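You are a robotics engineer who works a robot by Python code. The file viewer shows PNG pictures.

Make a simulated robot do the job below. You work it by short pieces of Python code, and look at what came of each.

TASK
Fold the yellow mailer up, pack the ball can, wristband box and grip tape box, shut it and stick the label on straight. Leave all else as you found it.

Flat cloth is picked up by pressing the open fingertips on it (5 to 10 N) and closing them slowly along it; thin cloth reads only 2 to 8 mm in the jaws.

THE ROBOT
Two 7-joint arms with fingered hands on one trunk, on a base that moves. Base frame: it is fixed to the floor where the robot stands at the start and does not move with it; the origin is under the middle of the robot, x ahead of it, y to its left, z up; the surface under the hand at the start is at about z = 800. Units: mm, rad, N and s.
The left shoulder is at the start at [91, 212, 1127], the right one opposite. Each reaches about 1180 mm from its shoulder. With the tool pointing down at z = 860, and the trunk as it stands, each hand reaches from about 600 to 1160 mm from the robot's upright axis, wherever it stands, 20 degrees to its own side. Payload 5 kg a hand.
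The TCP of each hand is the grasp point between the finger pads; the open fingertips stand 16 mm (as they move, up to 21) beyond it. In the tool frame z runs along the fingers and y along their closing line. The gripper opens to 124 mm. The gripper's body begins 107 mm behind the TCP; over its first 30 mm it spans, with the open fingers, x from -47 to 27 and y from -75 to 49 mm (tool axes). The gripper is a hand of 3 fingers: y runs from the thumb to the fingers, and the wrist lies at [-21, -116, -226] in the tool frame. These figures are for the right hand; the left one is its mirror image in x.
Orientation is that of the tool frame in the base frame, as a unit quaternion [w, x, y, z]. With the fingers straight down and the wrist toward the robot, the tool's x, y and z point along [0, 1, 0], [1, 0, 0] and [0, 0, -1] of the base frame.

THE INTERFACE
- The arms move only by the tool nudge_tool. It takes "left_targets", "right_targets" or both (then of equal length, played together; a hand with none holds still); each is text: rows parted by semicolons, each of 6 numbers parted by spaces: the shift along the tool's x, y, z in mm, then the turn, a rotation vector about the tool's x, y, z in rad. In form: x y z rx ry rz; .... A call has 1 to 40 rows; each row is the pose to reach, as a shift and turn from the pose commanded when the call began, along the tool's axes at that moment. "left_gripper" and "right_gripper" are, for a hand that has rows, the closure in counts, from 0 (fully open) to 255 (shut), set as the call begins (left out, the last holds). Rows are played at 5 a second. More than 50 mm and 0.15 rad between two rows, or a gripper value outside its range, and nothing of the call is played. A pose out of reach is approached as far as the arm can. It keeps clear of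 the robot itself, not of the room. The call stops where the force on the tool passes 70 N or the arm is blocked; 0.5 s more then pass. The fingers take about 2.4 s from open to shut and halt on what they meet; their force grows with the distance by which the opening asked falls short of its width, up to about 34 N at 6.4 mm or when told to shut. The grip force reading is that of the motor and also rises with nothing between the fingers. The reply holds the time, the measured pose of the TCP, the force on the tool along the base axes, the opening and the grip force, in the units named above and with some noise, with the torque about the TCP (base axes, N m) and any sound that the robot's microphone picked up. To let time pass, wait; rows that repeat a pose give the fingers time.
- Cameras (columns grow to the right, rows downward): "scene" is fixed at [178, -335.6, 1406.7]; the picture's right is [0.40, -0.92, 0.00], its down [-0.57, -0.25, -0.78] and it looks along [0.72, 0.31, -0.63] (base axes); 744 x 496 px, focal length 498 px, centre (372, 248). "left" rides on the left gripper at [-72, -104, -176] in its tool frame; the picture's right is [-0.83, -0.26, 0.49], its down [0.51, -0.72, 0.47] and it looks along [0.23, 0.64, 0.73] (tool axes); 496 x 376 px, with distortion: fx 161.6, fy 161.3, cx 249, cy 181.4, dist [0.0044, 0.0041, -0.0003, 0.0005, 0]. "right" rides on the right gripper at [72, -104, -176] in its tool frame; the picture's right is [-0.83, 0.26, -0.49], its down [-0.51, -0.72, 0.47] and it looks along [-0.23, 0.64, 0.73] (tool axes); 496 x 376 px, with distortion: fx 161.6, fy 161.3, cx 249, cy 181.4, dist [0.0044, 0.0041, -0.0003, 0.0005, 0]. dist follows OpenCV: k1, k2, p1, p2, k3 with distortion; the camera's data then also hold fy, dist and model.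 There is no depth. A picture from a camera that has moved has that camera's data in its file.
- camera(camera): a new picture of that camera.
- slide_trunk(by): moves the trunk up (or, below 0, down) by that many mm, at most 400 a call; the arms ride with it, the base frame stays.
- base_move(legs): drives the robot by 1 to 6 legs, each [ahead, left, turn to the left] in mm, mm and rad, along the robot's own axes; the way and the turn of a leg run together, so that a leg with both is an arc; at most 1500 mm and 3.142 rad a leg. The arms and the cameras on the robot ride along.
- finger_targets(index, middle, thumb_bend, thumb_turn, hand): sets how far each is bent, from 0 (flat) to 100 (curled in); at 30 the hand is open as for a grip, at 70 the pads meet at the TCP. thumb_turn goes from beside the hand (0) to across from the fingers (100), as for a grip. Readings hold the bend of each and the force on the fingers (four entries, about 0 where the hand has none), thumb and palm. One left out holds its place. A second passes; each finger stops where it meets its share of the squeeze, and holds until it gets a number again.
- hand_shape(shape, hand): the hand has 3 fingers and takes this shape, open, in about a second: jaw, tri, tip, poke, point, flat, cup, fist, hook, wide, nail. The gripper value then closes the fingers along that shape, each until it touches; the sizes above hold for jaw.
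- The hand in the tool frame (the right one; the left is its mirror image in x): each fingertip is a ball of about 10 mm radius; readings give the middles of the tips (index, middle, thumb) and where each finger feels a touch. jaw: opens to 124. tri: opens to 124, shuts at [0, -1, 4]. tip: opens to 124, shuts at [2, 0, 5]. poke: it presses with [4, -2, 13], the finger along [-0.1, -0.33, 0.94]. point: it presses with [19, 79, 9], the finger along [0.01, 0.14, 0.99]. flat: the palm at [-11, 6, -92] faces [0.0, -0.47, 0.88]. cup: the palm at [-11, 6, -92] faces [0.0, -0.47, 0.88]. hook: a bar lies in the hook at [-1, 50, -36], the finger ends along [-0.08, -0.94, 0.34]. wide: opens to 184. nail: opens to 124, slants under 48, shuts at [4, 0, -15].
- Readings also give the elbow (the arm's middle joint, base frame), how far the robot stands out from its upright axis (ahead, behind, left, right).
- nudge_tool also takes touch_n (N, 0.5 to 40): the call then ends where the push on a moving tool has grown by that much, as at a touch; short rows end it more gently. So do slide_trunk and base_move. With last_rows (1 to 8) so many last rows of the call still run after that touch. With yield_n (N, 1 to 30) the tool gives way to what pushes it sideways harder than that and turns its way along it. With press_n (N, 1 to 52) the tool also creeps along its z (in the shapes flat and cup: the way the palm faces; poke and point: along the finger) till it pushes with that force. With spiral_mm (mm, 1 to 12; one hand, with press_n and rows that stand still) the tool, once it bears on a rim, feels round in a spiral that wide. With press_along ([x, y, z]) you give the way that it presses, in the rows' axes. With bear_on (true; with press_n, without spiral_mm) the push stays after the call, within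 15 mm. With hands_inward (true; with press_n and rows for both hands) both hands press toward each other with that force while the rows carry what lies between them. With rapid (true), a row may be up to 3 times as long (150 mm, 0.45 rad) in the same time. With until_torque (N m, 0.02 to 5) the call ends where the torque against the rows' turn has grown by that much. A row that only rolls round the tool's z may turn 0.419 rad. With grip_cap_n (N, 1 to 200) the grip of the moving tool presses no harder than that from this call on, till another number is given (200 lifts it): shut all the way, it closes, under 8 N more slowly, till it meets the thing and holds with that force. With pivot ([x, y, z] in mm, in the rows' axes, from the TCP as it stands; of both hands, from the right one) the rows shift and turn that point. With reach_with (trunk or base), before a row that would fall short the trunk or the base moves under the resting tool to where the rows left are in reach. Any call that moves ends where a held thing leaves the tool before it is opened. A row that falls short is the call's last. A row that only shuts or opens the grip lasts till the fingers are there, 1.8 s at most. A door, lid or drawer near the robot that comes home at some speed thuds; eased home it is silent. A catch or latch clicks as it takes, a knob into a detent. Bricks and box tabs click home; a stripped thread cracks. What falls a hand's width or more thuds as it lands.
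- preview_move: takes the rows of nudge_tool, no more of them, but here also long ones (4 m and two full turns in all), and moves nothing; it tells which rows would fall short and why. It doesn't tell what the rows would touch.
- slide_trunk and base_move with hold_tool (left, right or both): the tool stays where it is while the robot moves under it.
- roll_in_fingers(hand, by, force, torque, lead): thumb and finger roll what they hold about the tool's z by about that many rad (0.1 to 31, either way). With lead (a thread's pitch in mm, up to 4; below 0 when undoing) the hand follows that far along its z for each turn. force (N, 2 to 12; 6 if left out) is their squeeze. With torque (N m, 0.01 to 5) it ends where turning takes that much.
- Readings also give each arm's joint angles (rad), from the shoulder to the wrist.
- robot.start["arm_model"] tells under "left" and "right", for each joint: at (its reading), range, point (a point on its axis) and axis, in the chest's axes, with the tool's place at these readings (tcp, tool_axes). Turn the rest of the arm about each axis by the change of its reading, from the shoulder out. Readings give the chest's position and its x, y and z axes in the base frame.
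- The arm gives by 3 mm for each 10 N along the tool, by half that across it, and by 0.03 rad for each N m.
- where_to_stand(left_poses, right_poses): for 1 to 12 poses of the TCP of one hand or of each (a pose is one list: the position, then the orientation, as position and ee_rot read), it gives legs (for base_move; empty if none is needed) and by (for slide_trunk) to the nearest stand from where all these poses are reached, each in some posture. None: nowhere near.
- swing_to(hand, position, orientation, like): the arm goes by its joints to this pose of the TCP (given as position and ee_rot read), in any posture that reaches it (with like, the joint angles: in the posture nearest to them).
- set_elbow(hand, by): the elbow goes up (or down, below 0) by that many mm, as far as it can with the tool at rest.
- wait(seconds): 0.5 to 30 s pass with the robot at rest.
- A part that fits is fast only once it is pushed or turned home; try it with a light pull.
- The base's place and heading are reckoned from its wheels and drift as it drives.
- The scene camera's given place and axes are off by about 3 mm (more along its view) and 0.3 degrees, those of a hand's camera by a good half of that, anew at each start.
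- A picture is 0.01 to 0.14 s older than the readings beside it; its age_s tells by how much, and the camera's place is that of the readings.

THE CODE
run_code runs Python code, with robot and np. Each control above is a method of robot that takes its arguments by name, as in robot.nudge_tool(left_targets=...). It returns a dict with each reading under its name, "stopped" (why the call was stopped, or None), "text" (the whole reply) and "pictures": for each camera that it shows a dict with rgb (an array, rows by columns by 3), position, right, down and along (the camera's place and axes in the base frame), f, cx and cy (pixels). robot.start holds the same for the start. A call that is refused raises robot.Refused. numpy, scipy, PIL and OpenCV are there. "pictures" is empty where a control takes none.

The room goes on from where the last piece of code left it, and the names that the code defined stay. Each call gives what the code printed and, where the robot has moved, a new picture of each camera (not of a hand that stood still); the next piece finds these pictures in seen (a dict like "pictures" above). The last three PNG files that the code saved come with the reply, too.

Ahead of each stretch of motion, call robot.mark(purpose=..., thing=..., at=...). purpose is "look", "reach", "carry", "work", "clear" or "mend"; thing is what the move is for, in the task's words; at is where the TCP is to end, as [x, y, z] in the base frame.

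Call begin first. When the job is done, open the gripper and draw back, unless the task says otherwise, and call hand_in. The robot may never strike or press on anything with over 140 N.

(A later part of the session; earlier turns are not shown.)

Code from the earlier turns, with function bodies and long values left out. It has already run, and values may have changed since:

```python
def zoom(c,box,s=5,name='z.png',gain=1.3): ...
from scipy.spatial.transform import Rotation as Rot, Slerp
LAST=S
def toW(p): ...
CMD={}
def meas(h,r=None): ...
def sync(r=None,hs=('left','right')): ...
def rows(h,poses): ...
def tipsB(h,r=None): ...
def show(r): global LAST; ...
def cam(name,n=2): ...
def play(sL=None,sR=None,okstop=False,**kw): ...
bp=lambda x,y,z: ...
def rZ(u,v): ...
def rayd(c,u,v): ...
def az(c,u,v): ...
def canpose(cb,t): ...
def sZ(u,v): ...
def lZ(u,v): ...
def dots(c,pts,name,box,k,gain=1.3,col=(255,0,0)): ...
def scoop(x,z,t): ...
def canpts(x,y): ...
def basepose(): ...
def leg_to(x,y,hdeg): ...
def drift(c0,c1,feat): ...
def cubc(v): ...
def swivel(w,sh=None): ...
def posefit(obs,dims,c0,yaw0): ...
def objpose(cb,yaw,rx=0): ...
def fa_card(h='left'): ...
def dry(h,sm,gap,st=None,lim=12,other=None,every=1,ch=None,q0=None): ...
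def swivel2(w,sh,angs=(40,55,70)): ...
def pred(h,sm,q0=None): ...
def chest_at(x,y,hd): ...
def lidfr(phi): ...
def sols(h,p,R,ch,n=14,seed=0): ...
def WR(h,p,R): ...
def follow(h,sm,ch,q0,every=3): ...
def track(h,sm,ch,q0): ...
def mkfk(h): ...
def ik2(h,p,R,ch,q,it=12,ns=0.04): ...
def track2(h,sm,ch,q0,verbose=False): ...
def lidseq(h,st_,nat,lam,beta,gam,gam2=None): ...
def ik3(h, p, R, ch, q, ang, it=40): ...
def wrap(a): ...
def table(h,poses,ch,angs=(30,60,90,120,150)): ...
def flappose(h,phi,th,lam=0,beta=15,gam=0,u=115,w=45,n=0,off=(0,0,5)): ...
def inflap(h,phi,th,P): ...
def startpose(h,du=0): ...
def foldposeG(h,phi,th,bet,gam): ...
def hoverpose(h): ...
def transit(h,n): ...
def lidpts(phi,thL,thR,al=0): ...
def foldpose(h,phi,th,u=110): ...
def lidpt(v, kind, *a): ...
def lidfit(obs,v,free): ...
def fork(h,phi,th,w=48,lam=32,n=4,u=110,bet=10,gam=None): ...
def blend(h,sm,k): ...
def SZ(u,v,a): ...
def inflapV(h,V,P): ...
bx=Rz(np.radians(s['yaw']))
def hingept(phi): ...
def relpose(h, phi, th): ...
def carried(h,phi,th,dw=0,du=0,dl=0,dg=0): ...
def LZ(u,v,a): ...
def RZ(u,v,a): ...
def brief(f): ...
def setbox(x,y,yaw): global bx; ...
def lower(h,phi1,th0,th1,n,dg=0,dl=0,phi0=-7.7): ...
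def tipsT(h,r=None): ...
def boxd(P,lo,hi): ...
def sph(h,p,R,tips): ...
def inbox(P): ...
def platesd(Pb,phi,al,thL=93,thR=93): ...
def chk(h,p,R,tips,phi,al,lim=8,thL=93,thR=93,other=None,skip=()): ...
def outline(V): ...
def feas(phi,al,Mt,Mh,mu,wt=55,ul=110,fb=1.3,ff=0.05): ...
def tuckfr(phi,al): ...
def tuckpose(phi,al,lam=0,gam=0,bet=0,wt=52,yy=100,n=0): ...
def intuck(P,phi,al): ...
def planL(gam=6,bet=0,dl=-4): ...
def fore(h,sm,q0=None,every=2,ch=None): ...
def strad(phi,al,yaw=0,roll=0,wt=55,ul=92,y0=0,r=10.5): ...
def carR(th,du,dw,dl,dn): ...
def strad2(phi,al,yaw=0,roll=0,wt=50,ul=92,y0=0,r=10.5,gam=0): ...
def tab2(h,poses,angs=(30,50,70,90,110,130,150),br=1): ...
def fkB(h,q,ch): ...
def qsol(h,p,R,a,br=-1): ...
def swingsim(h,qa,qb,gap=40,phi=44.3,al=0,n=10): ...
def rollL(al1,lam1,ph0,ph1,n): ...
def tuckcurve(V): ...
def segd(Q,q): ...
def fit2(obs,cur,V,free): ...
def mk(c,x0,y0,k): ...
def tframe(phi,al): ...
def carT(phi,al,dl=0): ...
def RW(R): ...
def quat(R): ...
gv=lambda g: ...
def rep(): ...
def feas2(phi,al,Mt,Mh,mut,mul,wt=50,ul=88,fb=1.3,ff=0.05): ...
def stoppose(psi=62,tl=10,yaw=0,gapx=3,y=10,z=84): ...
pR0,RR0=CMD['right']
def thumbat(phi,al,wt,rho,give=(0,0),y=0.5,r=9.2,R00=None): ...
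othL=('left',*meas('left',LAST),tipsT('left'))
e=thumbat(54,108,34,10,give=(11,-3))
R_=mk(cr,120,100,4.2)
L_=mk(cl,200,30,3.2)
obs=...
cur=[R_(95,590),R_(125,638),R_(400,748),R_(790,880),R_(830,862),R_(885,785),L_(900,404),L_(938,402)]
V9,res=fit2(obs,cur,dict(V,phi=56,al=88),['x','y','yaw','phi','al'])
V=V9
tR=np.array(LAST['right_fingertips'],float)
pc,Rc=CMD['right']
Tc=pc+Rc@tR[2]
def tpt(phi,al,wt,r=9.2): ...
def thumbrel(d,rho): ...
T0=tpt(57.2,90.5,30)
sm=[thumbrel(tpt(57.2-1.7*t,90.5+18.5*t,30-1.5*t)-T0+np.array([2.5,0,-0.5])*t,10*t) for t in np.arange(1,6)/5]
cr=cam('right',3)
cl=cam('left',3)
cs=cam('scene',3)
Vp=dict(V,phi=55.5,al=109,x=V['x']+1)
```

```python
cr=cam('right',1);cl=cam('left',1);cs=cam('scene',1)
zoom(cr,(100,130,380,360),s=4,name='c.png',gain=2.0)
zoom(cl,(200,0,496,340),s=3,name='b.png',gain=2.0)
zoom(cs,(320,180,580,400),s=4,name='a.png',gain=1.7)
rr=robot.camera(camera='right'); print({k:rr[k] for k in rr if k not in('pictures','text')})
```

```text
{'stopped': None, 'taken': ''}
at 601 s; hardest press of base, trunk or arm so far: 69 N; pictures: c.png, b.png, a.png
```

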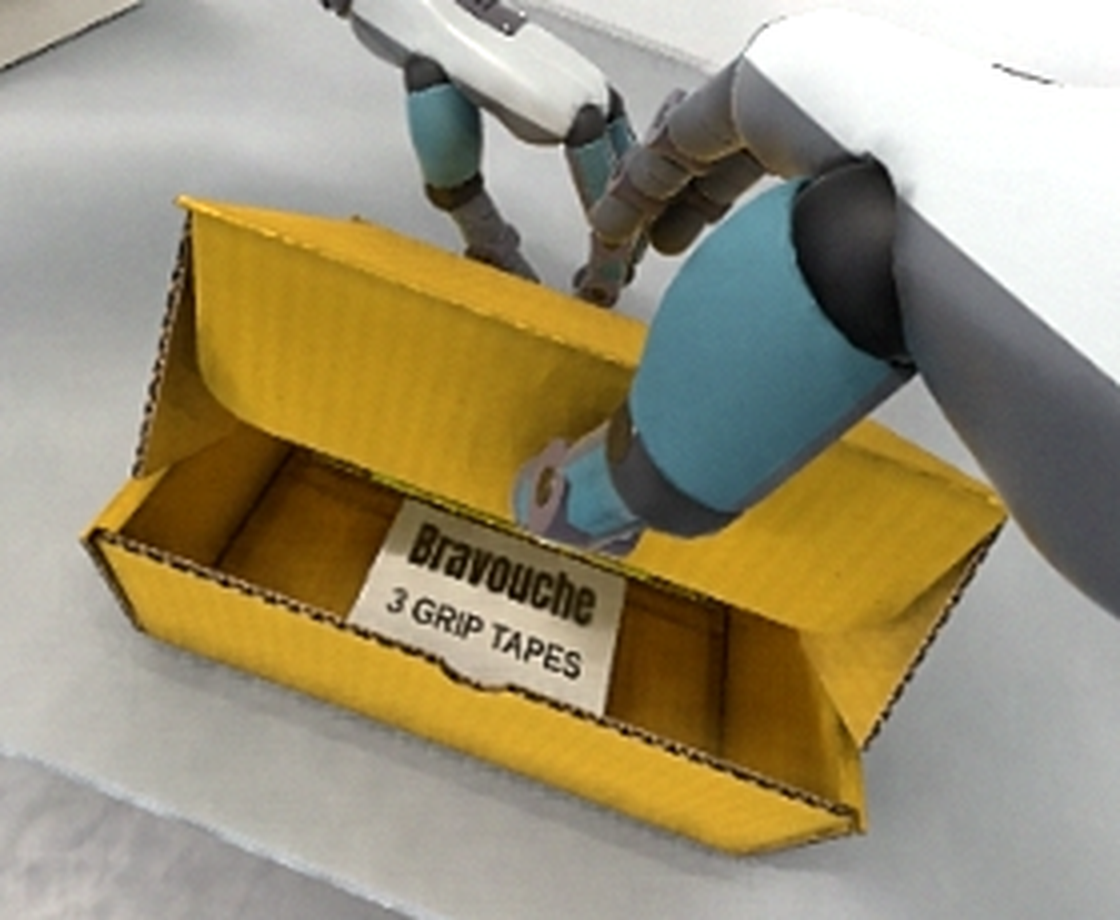

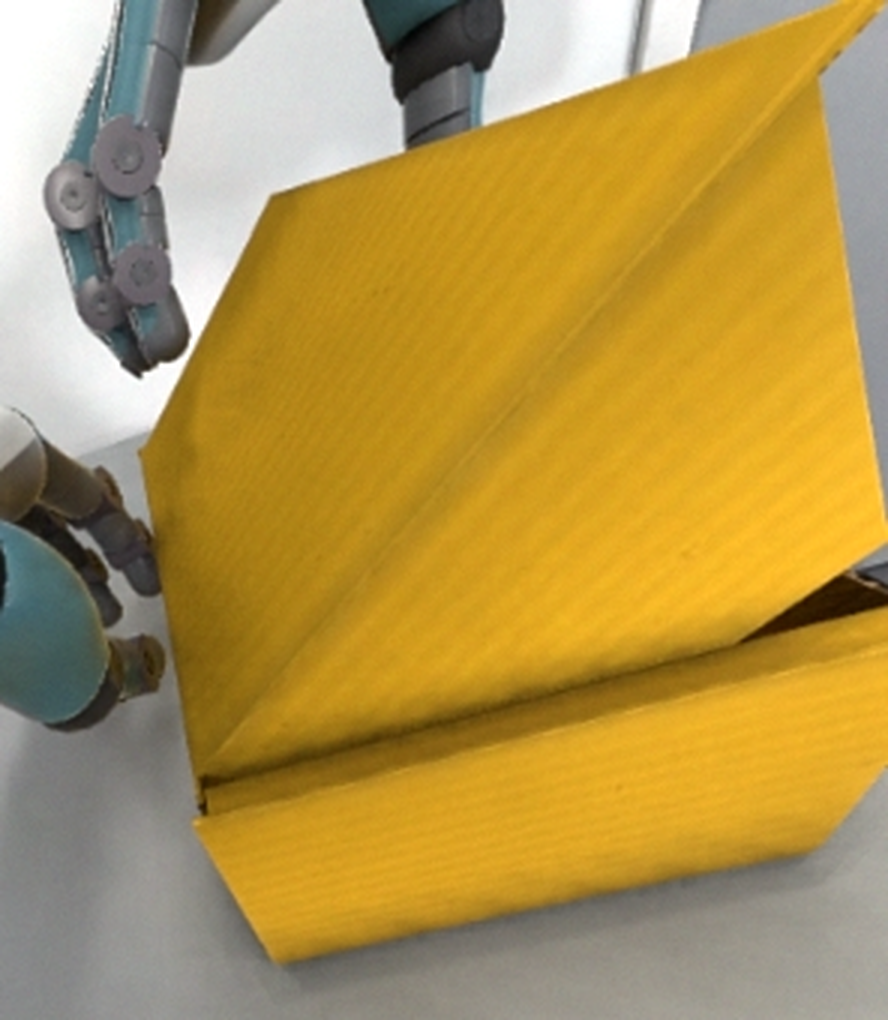

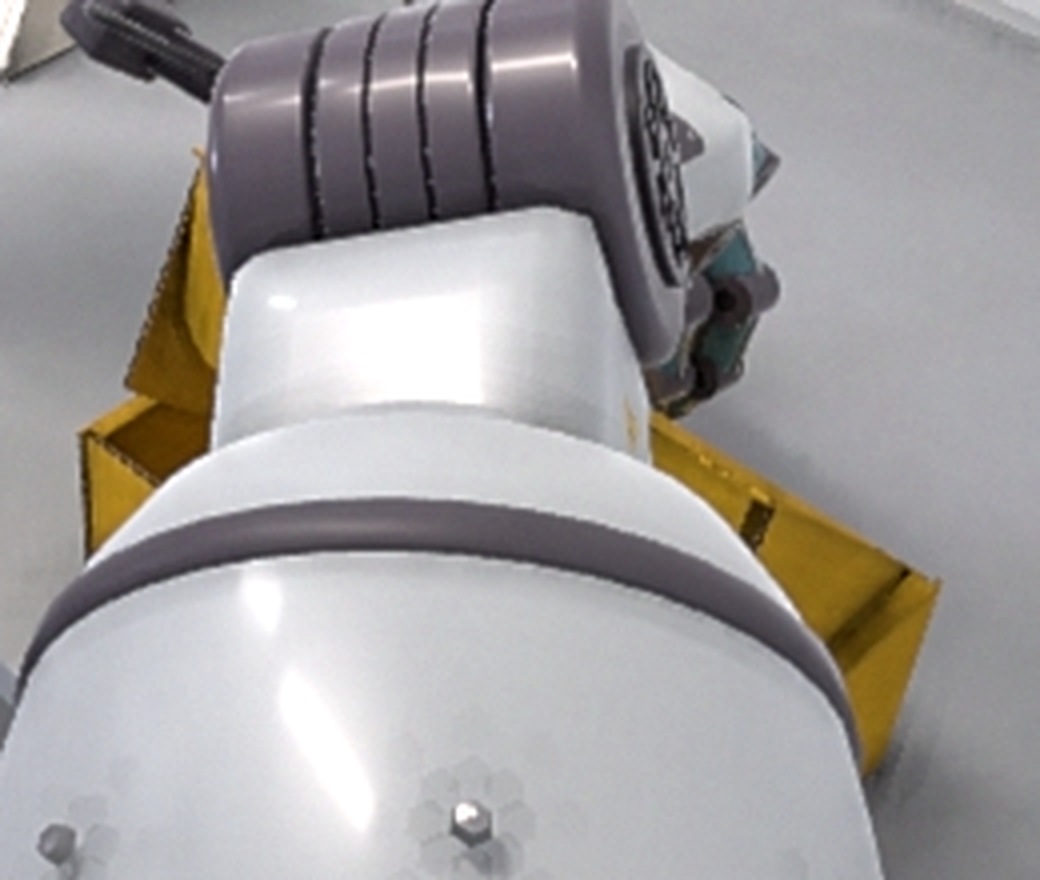

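```python
R_=mk(cr,100,130,4);L_=mk(cl,200,0,3);S_=mk(cs,320,180,4)
obs=[R_(357,215,'box',81,129,101),R_(177,199,'lid',159,121),R_(192,212,'tuck',0,113),R_(80,541,'box',-81,129,101),R_(140,630,'box',-81,129,0),R_(743,855,'box',-81,-129,0),R_(866,835,'box',-81,-129,101),R_(137,477,'L',121,89),R_(868,750,'R',121,89),
 L_(193,822,'box',81,129,101),L_(282,964,'box',81,129,0),L_(810,853,'box',-81,129,0),L_(138,449,'box',81,-129,101),L_(273,194,'lid',159,-121),L_(886,540,'L',121,89),
 S_(79,432,'box',-81,129,101),S_(124,384,'L',121,89),S_(195,150,'lid',159,121),S_(942,583,'box',81,-129,101),S_(770,497,'lid',159,-121)]
cur=[R_(197,300),R_(202,370),R_(245,425),R_(400,487),R_(720,602),R_(830,628),R_(900,600),R_(960,545),S_(185,290),S_(205,355)]
V10,res=fit2(obs,cur,dict(V,phi=45,al=115),['x','y','yaw','phi','al'])
print(V10,res)
V=V10; setbox(V['x'],V['y'],V['yaw']); rep(); print(inbox(tipsB('left'))[0].round(1),inbox(tipsB('right'))[2].round(1))
print('tip',(lidpt(dict(V,x=0,y=0,yaw=0),'tuck',78,0)).round(1))
dots(cr,np.vstack([outline(V),tipsB('right')]),'c.png',(100,130,380,360),4,gain=2.0)
```

```text
{'x': -17.6, 'y': -60.4, 'yaw': 0.6, 'phi': 46.8, 'thL': 89, 'thR': 89, 'al': 122.7, 'hx': 0} [-0.5, 0.7, -2.0, -0.4, 1.4, -1.0, 2.0, -2.5, 1.4, 0.3, -2.2, -0.7, -0.6, -3.4, 2.0, -0.3, -3.0, -2.2, 6.3, -0.4, 3.3, 0.4, 3.3, 0.8, 1.8, -0.5, 0.8, 0.5, -0.1, -0.7, 1.4, -0.2, 1.7, 2.1, -1.2, -0.0, -1.0, 1.4, 1.6, 4.6, 0.2, 0.1, 1.0, 1.3, 0.4, 1.3, 2.0, 1.2, 0.4, 0.5]
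R thumb in tuck [[48, -1, -14]] fingers on lid [[83.0, 7.0, -39.0], [72.0, -15.0, -41.0]] [[7.8, 53.0, 5.1], [-15.8, 60.8, 5.6], [-0.3, -53.5, 3.8]] [0.08, 0.19, 0.06]
[93.5  7.1 82.5] [-55.9  -1.4 165.6]
tip [-48.1   0.  133.1]
at 601 s; hardest press of base, trunk or arm so far: 69 N; pictures: c.png
```

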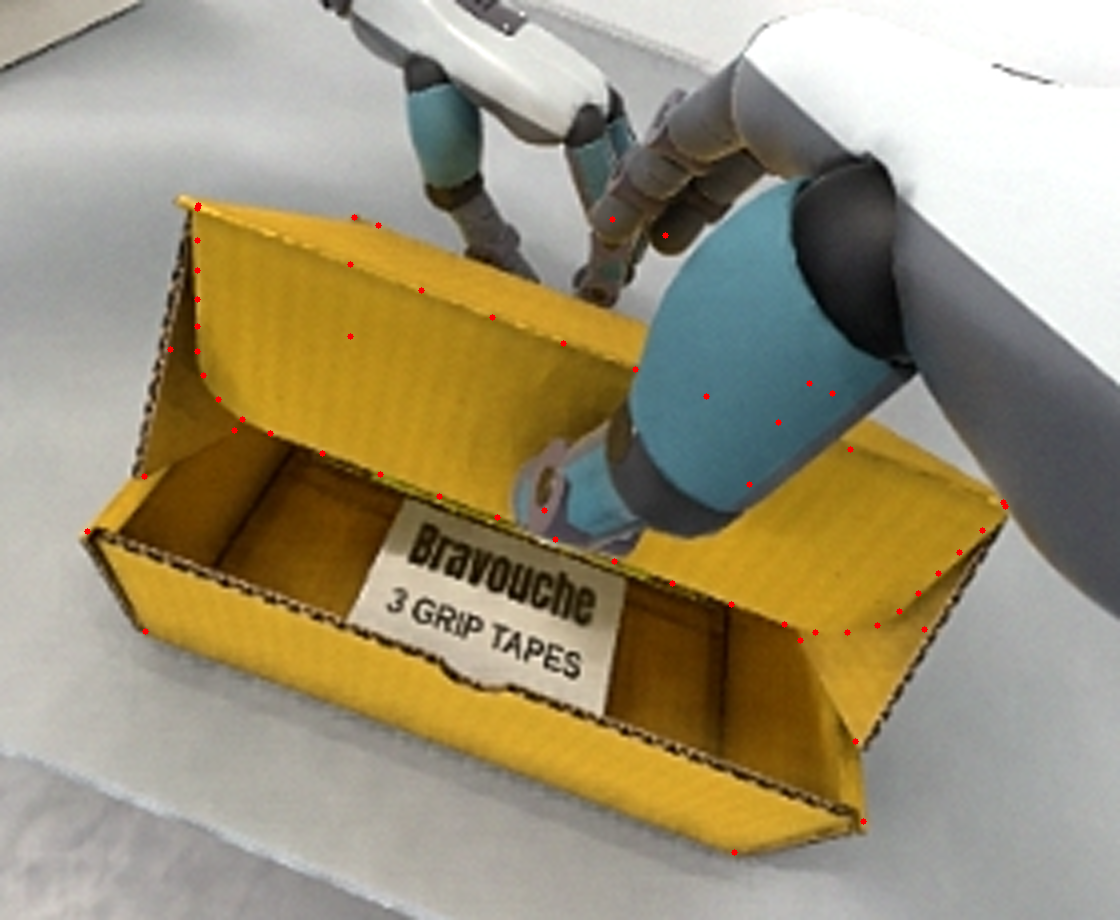

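```python
r=robot.finger_targets(index=63,middle=59,hand='right'); show(r); rep(); print(r['right_bend'],inbox(tipsB('left'))[0].round(1),inbox(tipsB('right')).round(1).tolist())
cr=cam('right',1);cl=cam('left',1)
dots(cr,np.vstack([outline(V),tipsB('right')]),'c.png',(100,130,380,360),4,gain=2.0)
dots(cl,np.vstack([outline(V),tipsB('right')]),'b.png',(200,0,496,340),3,gain=2.0)
```

```text
t=601.9 stop=None
 left: B[ 82.  -23.3  77.1] F[ 2.8  1.1 -0.1] gap 26.5 g 1.4 elb[-185.  466.  246.] ff[2.5, 0.2, 0.0, 0.0, 0.0, 0.1] tips[[74, -59, 86], [99, -54, 79], [82, -18, 74]]
 right: B[-23.2 -62.6 179.4] F[-1.3 -0.   1.9] gap 64.2 g 1.7 elb[-525. -413.  277.] ff[0.1, 0.0, 0.0, 0.0, 2.5, 0.1] tips[[3, -51, 181], [14, -75, 175], [-74, -62, 165]]
   left_mean force [2.47, -0.64, -0.64]
   left_touch [[-18.7, 34.1, 7.6], None, None]
   right_mean force [-2.89, 0.81, 1.5]
   right_touch [None, None, [-0.5, -44.6, 8.7]]
R thumb in tuck [[48, -1, -14]] fingers on lid [[99.0, 9.0, -16.0], [88.0, -15.0, -19.0]] [[9.4, 26.0, 6.7], [-15.5, 35.5, 6.6], [-0.2, -52.1, 4.7]] [0.04, 0.1, -0.01]
[59.0, 53.0, 41.0, 99.0] [91.6  0.8 86.1] [[20.5, 9.0, 180.8], [31.4, -14.6, 175.2], [-56.0, -1.3, 165.2]]
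at 602 s; hardest press of base, trunk or arm so far: 69 N; pictures: scene, right, left, c.png, b.png
```

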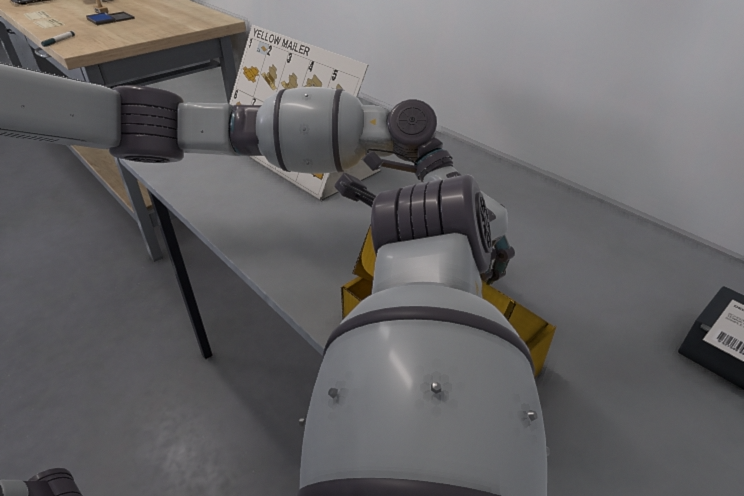

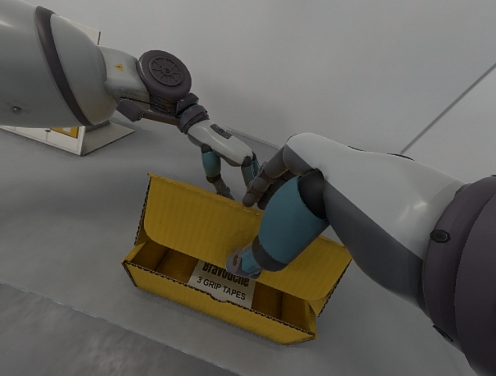

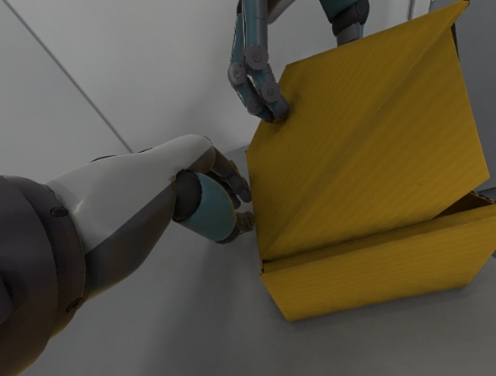

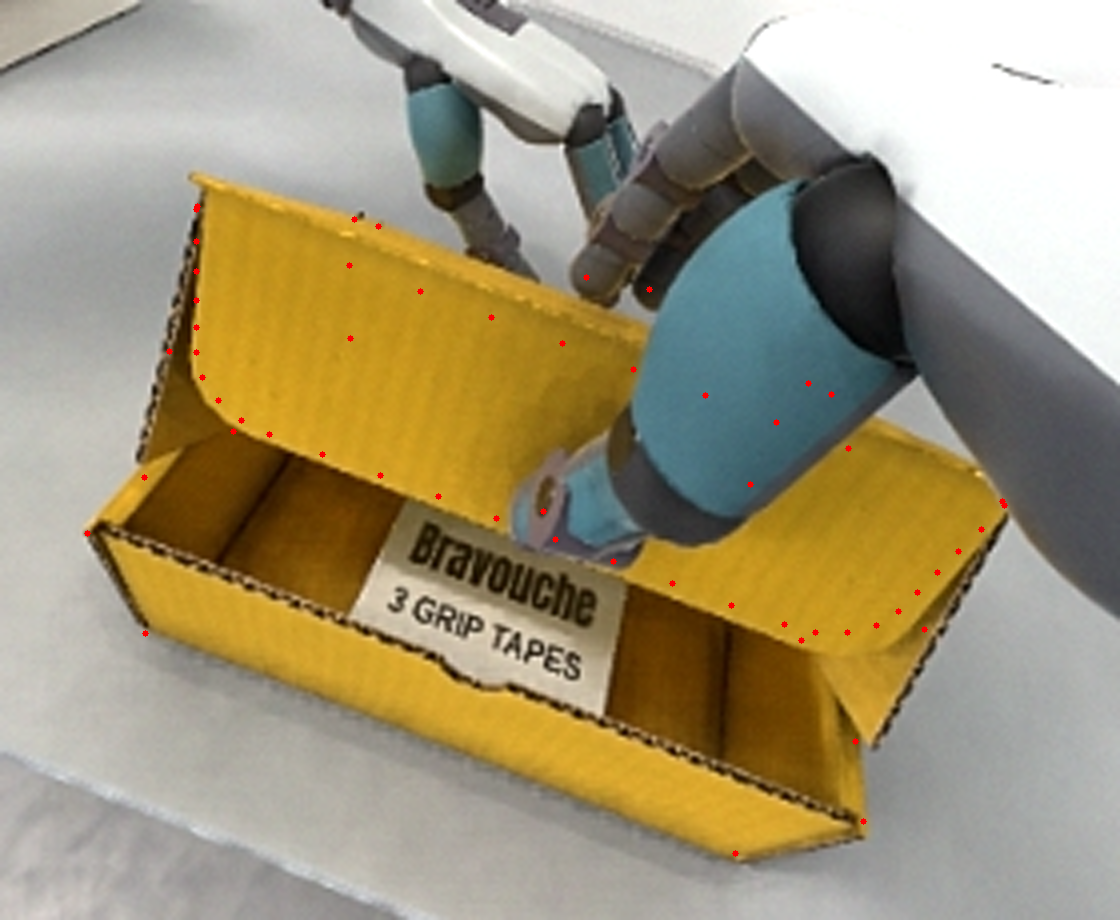

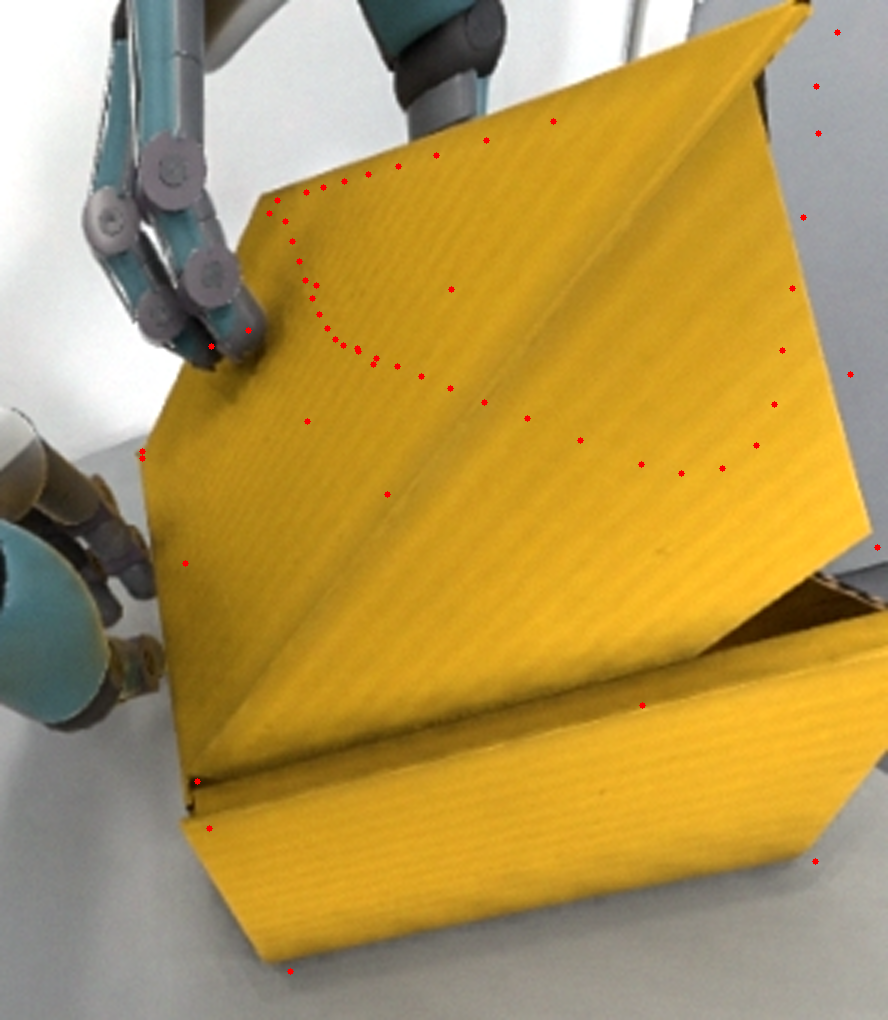

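```python
r=robot.wait(seconds=0.5); show(r); print(r['right_bend'],r['right_fingertips'],r['left_fingertips'])
cr=cam('right',1);cl=cam('left',1);cs=cam('scene',1)
zoom(cr,(100,130,380,360),s=4,name='c.png',gain=2.0)
zoom(cl,(200,0,496,340),s=3,name='b.png',gain=2.0)
zoom(cs,(320,180,580,400),s=4,name='a.png',gain=1.7)
```

```text
t=602.8 stop=None
 left: B[ 81.6 -23.6  76.8] F[ 3.2  1.  -1.4] gap 22.1 g 1.6 elb[-183.  464.  247.] ff[2.9, 0.1, 0.0, 0.0, 0.1, 0.1] tips[[74, -55, 85], [99, -54, 79], [82, -19, 74]]
 right: B[-22.6 -62.7 179.6] F[-1.4 -1.   2.8] gap 55.9 g 4.4 elb[-524. -412.  277.] ff[3.8, 0.4, 0.1, 0.1, 3.7, 0.0] tips[[-1, -52, 180], [6, -75, 174], [-70, -64, 167]]
   left_mean force [1.31, -0.12, -0.6]
   left_touch [[-16.2, 30.0, 7.4], None, None]
   right_mean force [-1.22, 0.46, 1.18]
   right_touch [[7.3, 13.4, 10.4], [-19.3, 21.1, 12.6], [-3.8, -41.0, 6.6]]
[62.0, 59.0, 48.0, 100.0] [[9.0, 21.3, 6.4], [-15.4, 26.5, 6.1], [-1.6, -49.3, 2.7]] [[-9.2, 31.0, 5.1], [15.6, 31.0, 4.7], [1.1, -5.5, 1.1]]
at 603 s; hardest press of base, trunk or arm so far: 69 N; pictures: scene, right, left, c.png, b.png, a.png
```

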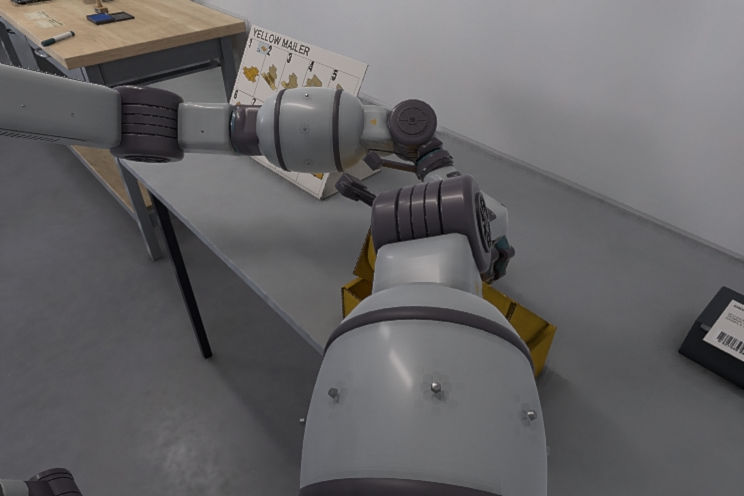

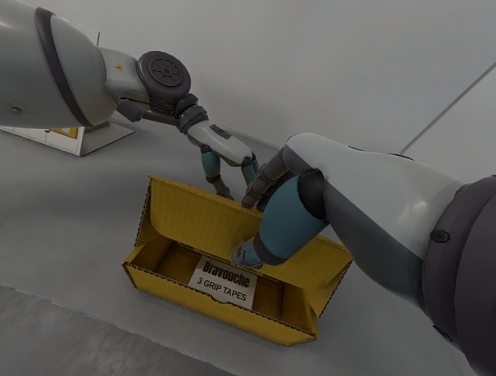

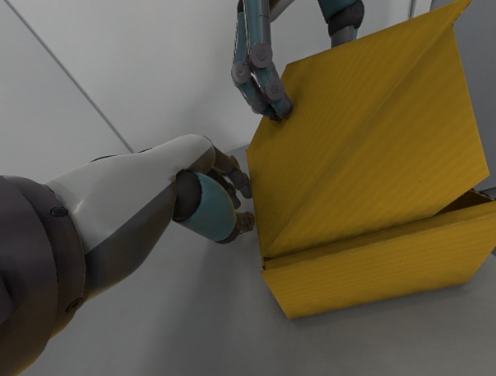

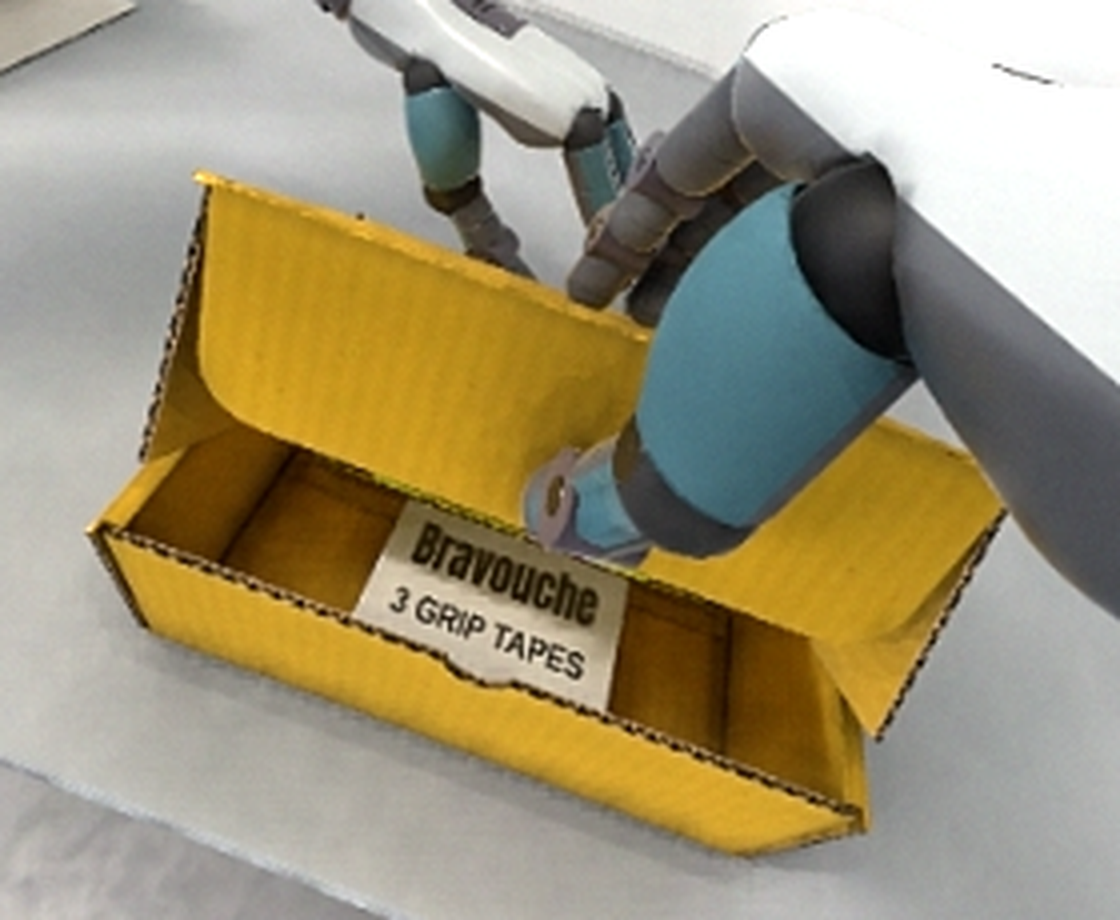

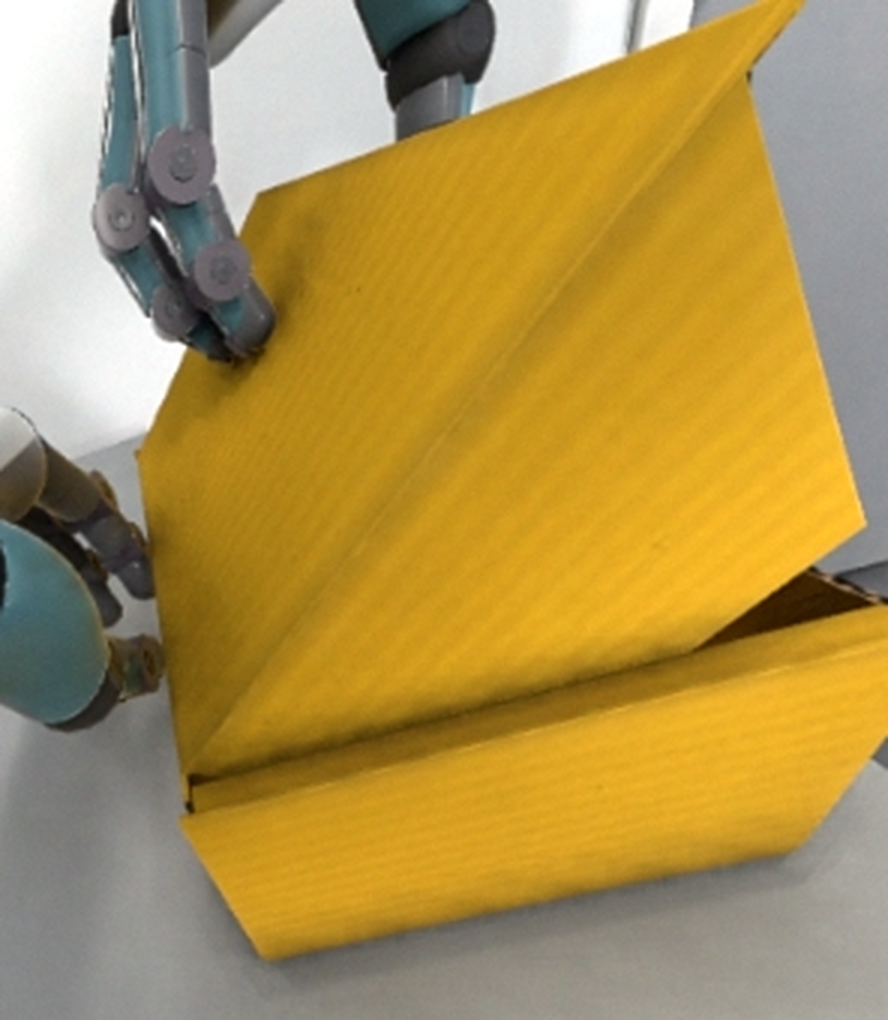

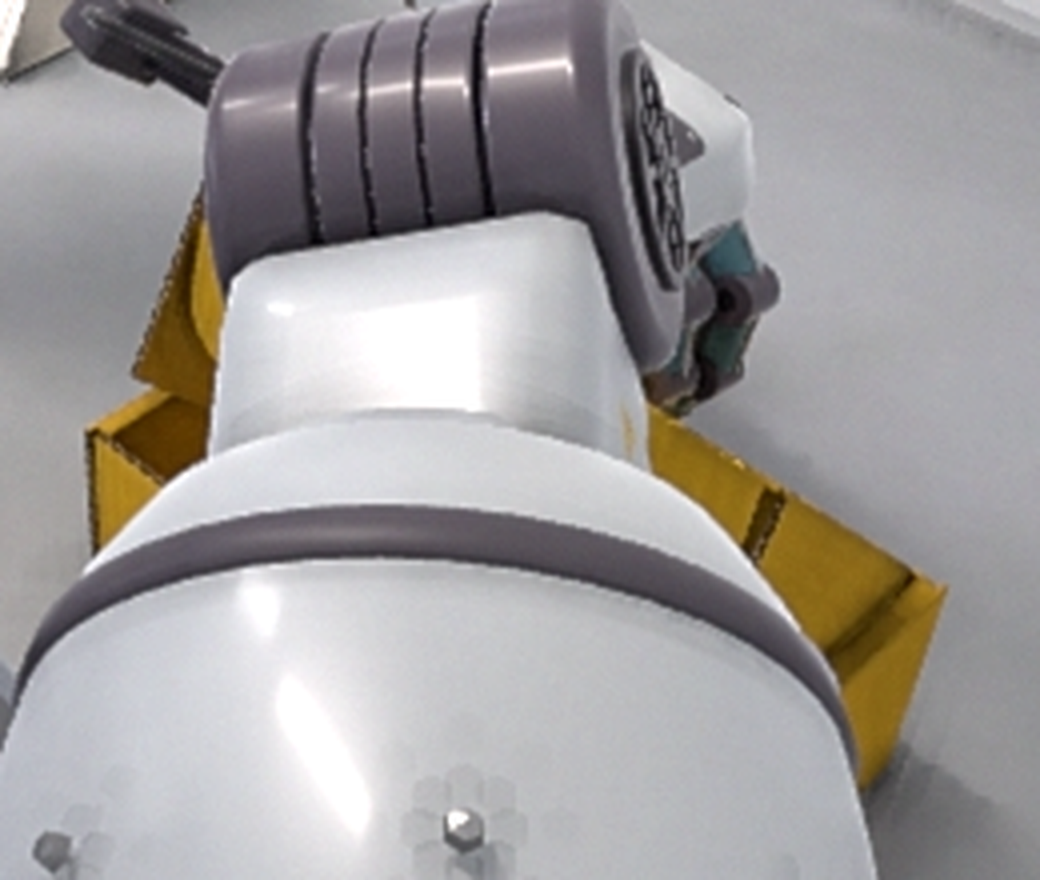

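```python
R_=mk(cr,100,130,4);L_=mk(cl,200,0,3);S_=mk(cs,320,180,4)
obs=[R_(360,213,'box',81,129,101),R_(193,174,'lid',159,121),R_(210,186,'tuck',0,113),R_(85,531,'box',-81,129,101),R_(147,627,'box',-81,129,0),R_(745,856,'box',-81,-129,0),R_(868,834,'box',-81,-129,101),R_(142,461,'L',121,89),R_(880,742,'R',121,89),
 L_(180,818,'box',81,129,101),L_(268,961,'box',81,129,0),L_(790,852,'box',-81,129,0),L_(135,452,'box',81,-129,101),L_(258,191,'lid',159,-121),L_(866,524,'L',121,89),
 S_(85,430,'box',-81,129,101),S_(133,374,'L',121,89),S_(948,588,'box',81,-129,101),S_(782,487,'lid',159,-121)]
cur=[R_(203,290),R_(202,365),R_(245,422),R_(400,487),R_(720,605),R_(840,642),R_(905,612),R_(965,550),S_(192,290),S_(208,350)]
V11,res=fit2(obs,cur,dict(V,phi=45,al=120),['x','y','yaw','phi','al'])
print(V11,res)
V=V11; setbox(V['x'],V['y'],V['yaw']); rep(); print(inbox(tipsB('left'))[0].round(1),inbox(tipsB('right')).round(1).tolist())
sync(LAST,['right']); tR=np.array(LAST['right_fingertips'],float)
pc,Rc=CMD['right']; Hh=bp(82,0,101)
def swung(dphi,back=0):
    Q=Rot.from_rotvec(-bx[:,1]*np.radians(dphi)).as_matrix(); p=Hh+Q@(pc-Hh); R=Q@Rc
    if back:
        piv=p+R@tR[0]; Q2=Rot.from_rotvec(bx[:,1]*np.radians(back)).as_matrix(); p=piv+Q2@(p-piv); R=Q2@R
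    return p,R
othL=('left',*meas('left',LAST),tipsT('left'))
for d in (10,18,21,24,27):
    p,R=swung(d); ph=V['phi']+d
    print(ph,p.round(),inbox(p+R@tR[2]).round(),'tip',lidpt(dict(V,x=0,y=0,yaw=0,phi=ph),'tuck',78,0).round(),round(np.linalg.norm(WR('right',p,R)-[-625,22,480])),chk('right',p,R,tR,ph,V['al'],lim=15,other=othL,skip=('lid','tuck')))
sm=[swung(d) for d in np.linspace(0,24,9)[1:]]
fore('right',sm,every=4); print(robot.preview_move(right_targets=rows('right',sm))['text'])
```

```text
{'x': -15.0, 'y': -61.7, 'yaw': -0.2, 'phi': 45.1, 'thL': 89, 'thR': 89, 'al': 118.4, 'hx': 0} [0.0, 0.9, -1.8, 0.2, 0.9, -0.2, 2.3, -2.2, 0.5, -0.5, -2.8, -0.6, -1.4, -3.3, 2.0, -0.5, -4.4, -1.9, 6.2, -2.3, 4.4, -1.8, 4.5, 0.1, 2.7, -2.1, 2.9, -0.3, 0.0, -0.8, 2.2, -0.9, 2.0, 1.1, -0.6, 0.8, 2.1, 3.5, 0.1, 0.4, 0.3, 1.1, 0.1, 0.2, 0.7, 1.2, 0.5, 0.6]
R thumb in tuck [[51, -3, -11]] fingers on lid [[104.0, 10.0, -8.0], [95.0, -13.0, -9.0]] [[9.0, 21.3, 6.4], [-15.4, 26.5, 6.1], [-1.6, -49.3, 2.7]] [0.03, -0.04, -0.07]
[89.4  7.4 84.5] [[13.7, 9.9, 180.4], [20.6, -13.3, 174.3], [-55.4, -2.5, 167.2]]
55.1 [-35. -63. 163.] [[-65.  -3. 142.]] tip [-57.   0. 114.] 473 []
63.1 [-43. -63. 148.] [[-69.  -3. 122.]] tip [-58.   0.  95.] 467 ['front:thT 12']
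66.1 [-45. -63. 142.] [[-70.  -3. 114.]] tip [-57.   0.  88.] 467 ['front:thT 4']
69.1 [-47. -63. 136.] [[-70.  -3. 106.]] tip [-56.   0.  80.] 469 ['front:thT -2']
72.1 [-49. -63. 130.] [[-71.  -3.  98.]] tip [-55.   0.  73.] 473 ['front:thT -3']
0 e 0.0 [ 0.54  1.14 -0.23  2.24  0.78 -0.91  0.87] E [-539. -414.  278.] W [-188. -154.  350.] table 278
4 e 0.0 [ 0.27  1.08 -0.09  2.29  0.48 -0.69  0.93] E [-598. -402.  245.] W [-234. -153.  291.] table 231
7 e 0.0 [ 0.13  0.95 -0.01  2.28  0.28 -0.53  0.9 ] E [-644. -370.  198.] W [-260. -153.  242.] table 195
every row is in reach
right fingertips at the last pose, as now bent (base frame): [[668.0, -217.0, 944.0], [668.0, -241.0, 943.0], [614.0, -206.0, 902.0]]
at 603 s; hardest press of base, trunk or arm so far: 69 N; pictures: scene
```

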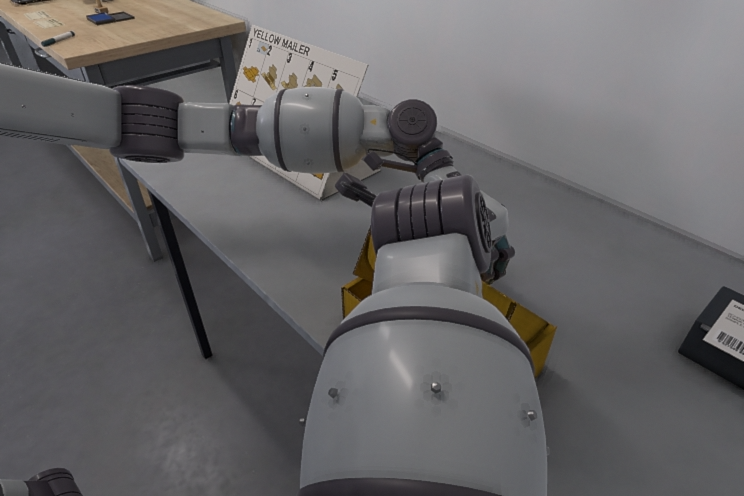

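```python
sm=[swung(d) for d in np.linspace(0,23,9)[1:]]
robot.mark(purpose='work',thing='lid of the yellow mailer (tuck into the box)',at=toW(sm[-1][0]).tolist())
r=play(None,sm,touch_n=10); print(r['right_bend'],r['right_fingertips'],inbox(tipsB('right')).round(1).tolist())
cr=cam('right',1);cl=cam('left',1);cs=cam('scene',1)
Vp=dict(V,phi=68)
dots(cr,outline(Vp),'c.png',(100,130,380,360),4,gain=2.0)
zoom(cl,(200,40,496,340),s=3,name='b.png',gain=2.0)
dots(cs,outline(Vp),'a.png',(320,210,580,460),4,gain=1.7)
```

```text
t=605.5 stop=None
 left: B[ 80.9 -23.7  76.6] F[-0.6 -0.5 -1.1] gap 21.6 g 0.1 elb[-182.  467.  250.] ff[0.1, 0.0, 0.1, 0.0, 0.1, 0.0] tips[[75, -54, 84], [98, -54, 79], [81, -19, 74]]
 right: B[-44.5 -62.5 137.8] F[ 1.3 -0.5  3.4] gap 56.3 g 4.3 elb[-637. -374.  200.] ff[3.8, 2.3, 0.0, 0.0, 2.7, 0.0] tips[[-28, -52, 147], [-17, -76, 145], [-84, -65, 105]]
   right_touch [[7.9, 12.3, 9.3], [-22.7, 21.9, 15.4], [-3.8, -43.2, 7.2]]
[64.0, 60.0, 45.0, 100.0] [[9.1, 19.6, 4.6], [-16.6, 26.2, 4.3], [-3.1, -51.2, 4.0]] [[-12.6, 9.6, 147.4], [-2.4, -14.8, 145.1], [-69.1, -3.6, 105.1]]
at 606 s; hardest press of base, trunk or arm so far: 69 N; pictures: scene, right, left, c.png, b.png, a.png
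```

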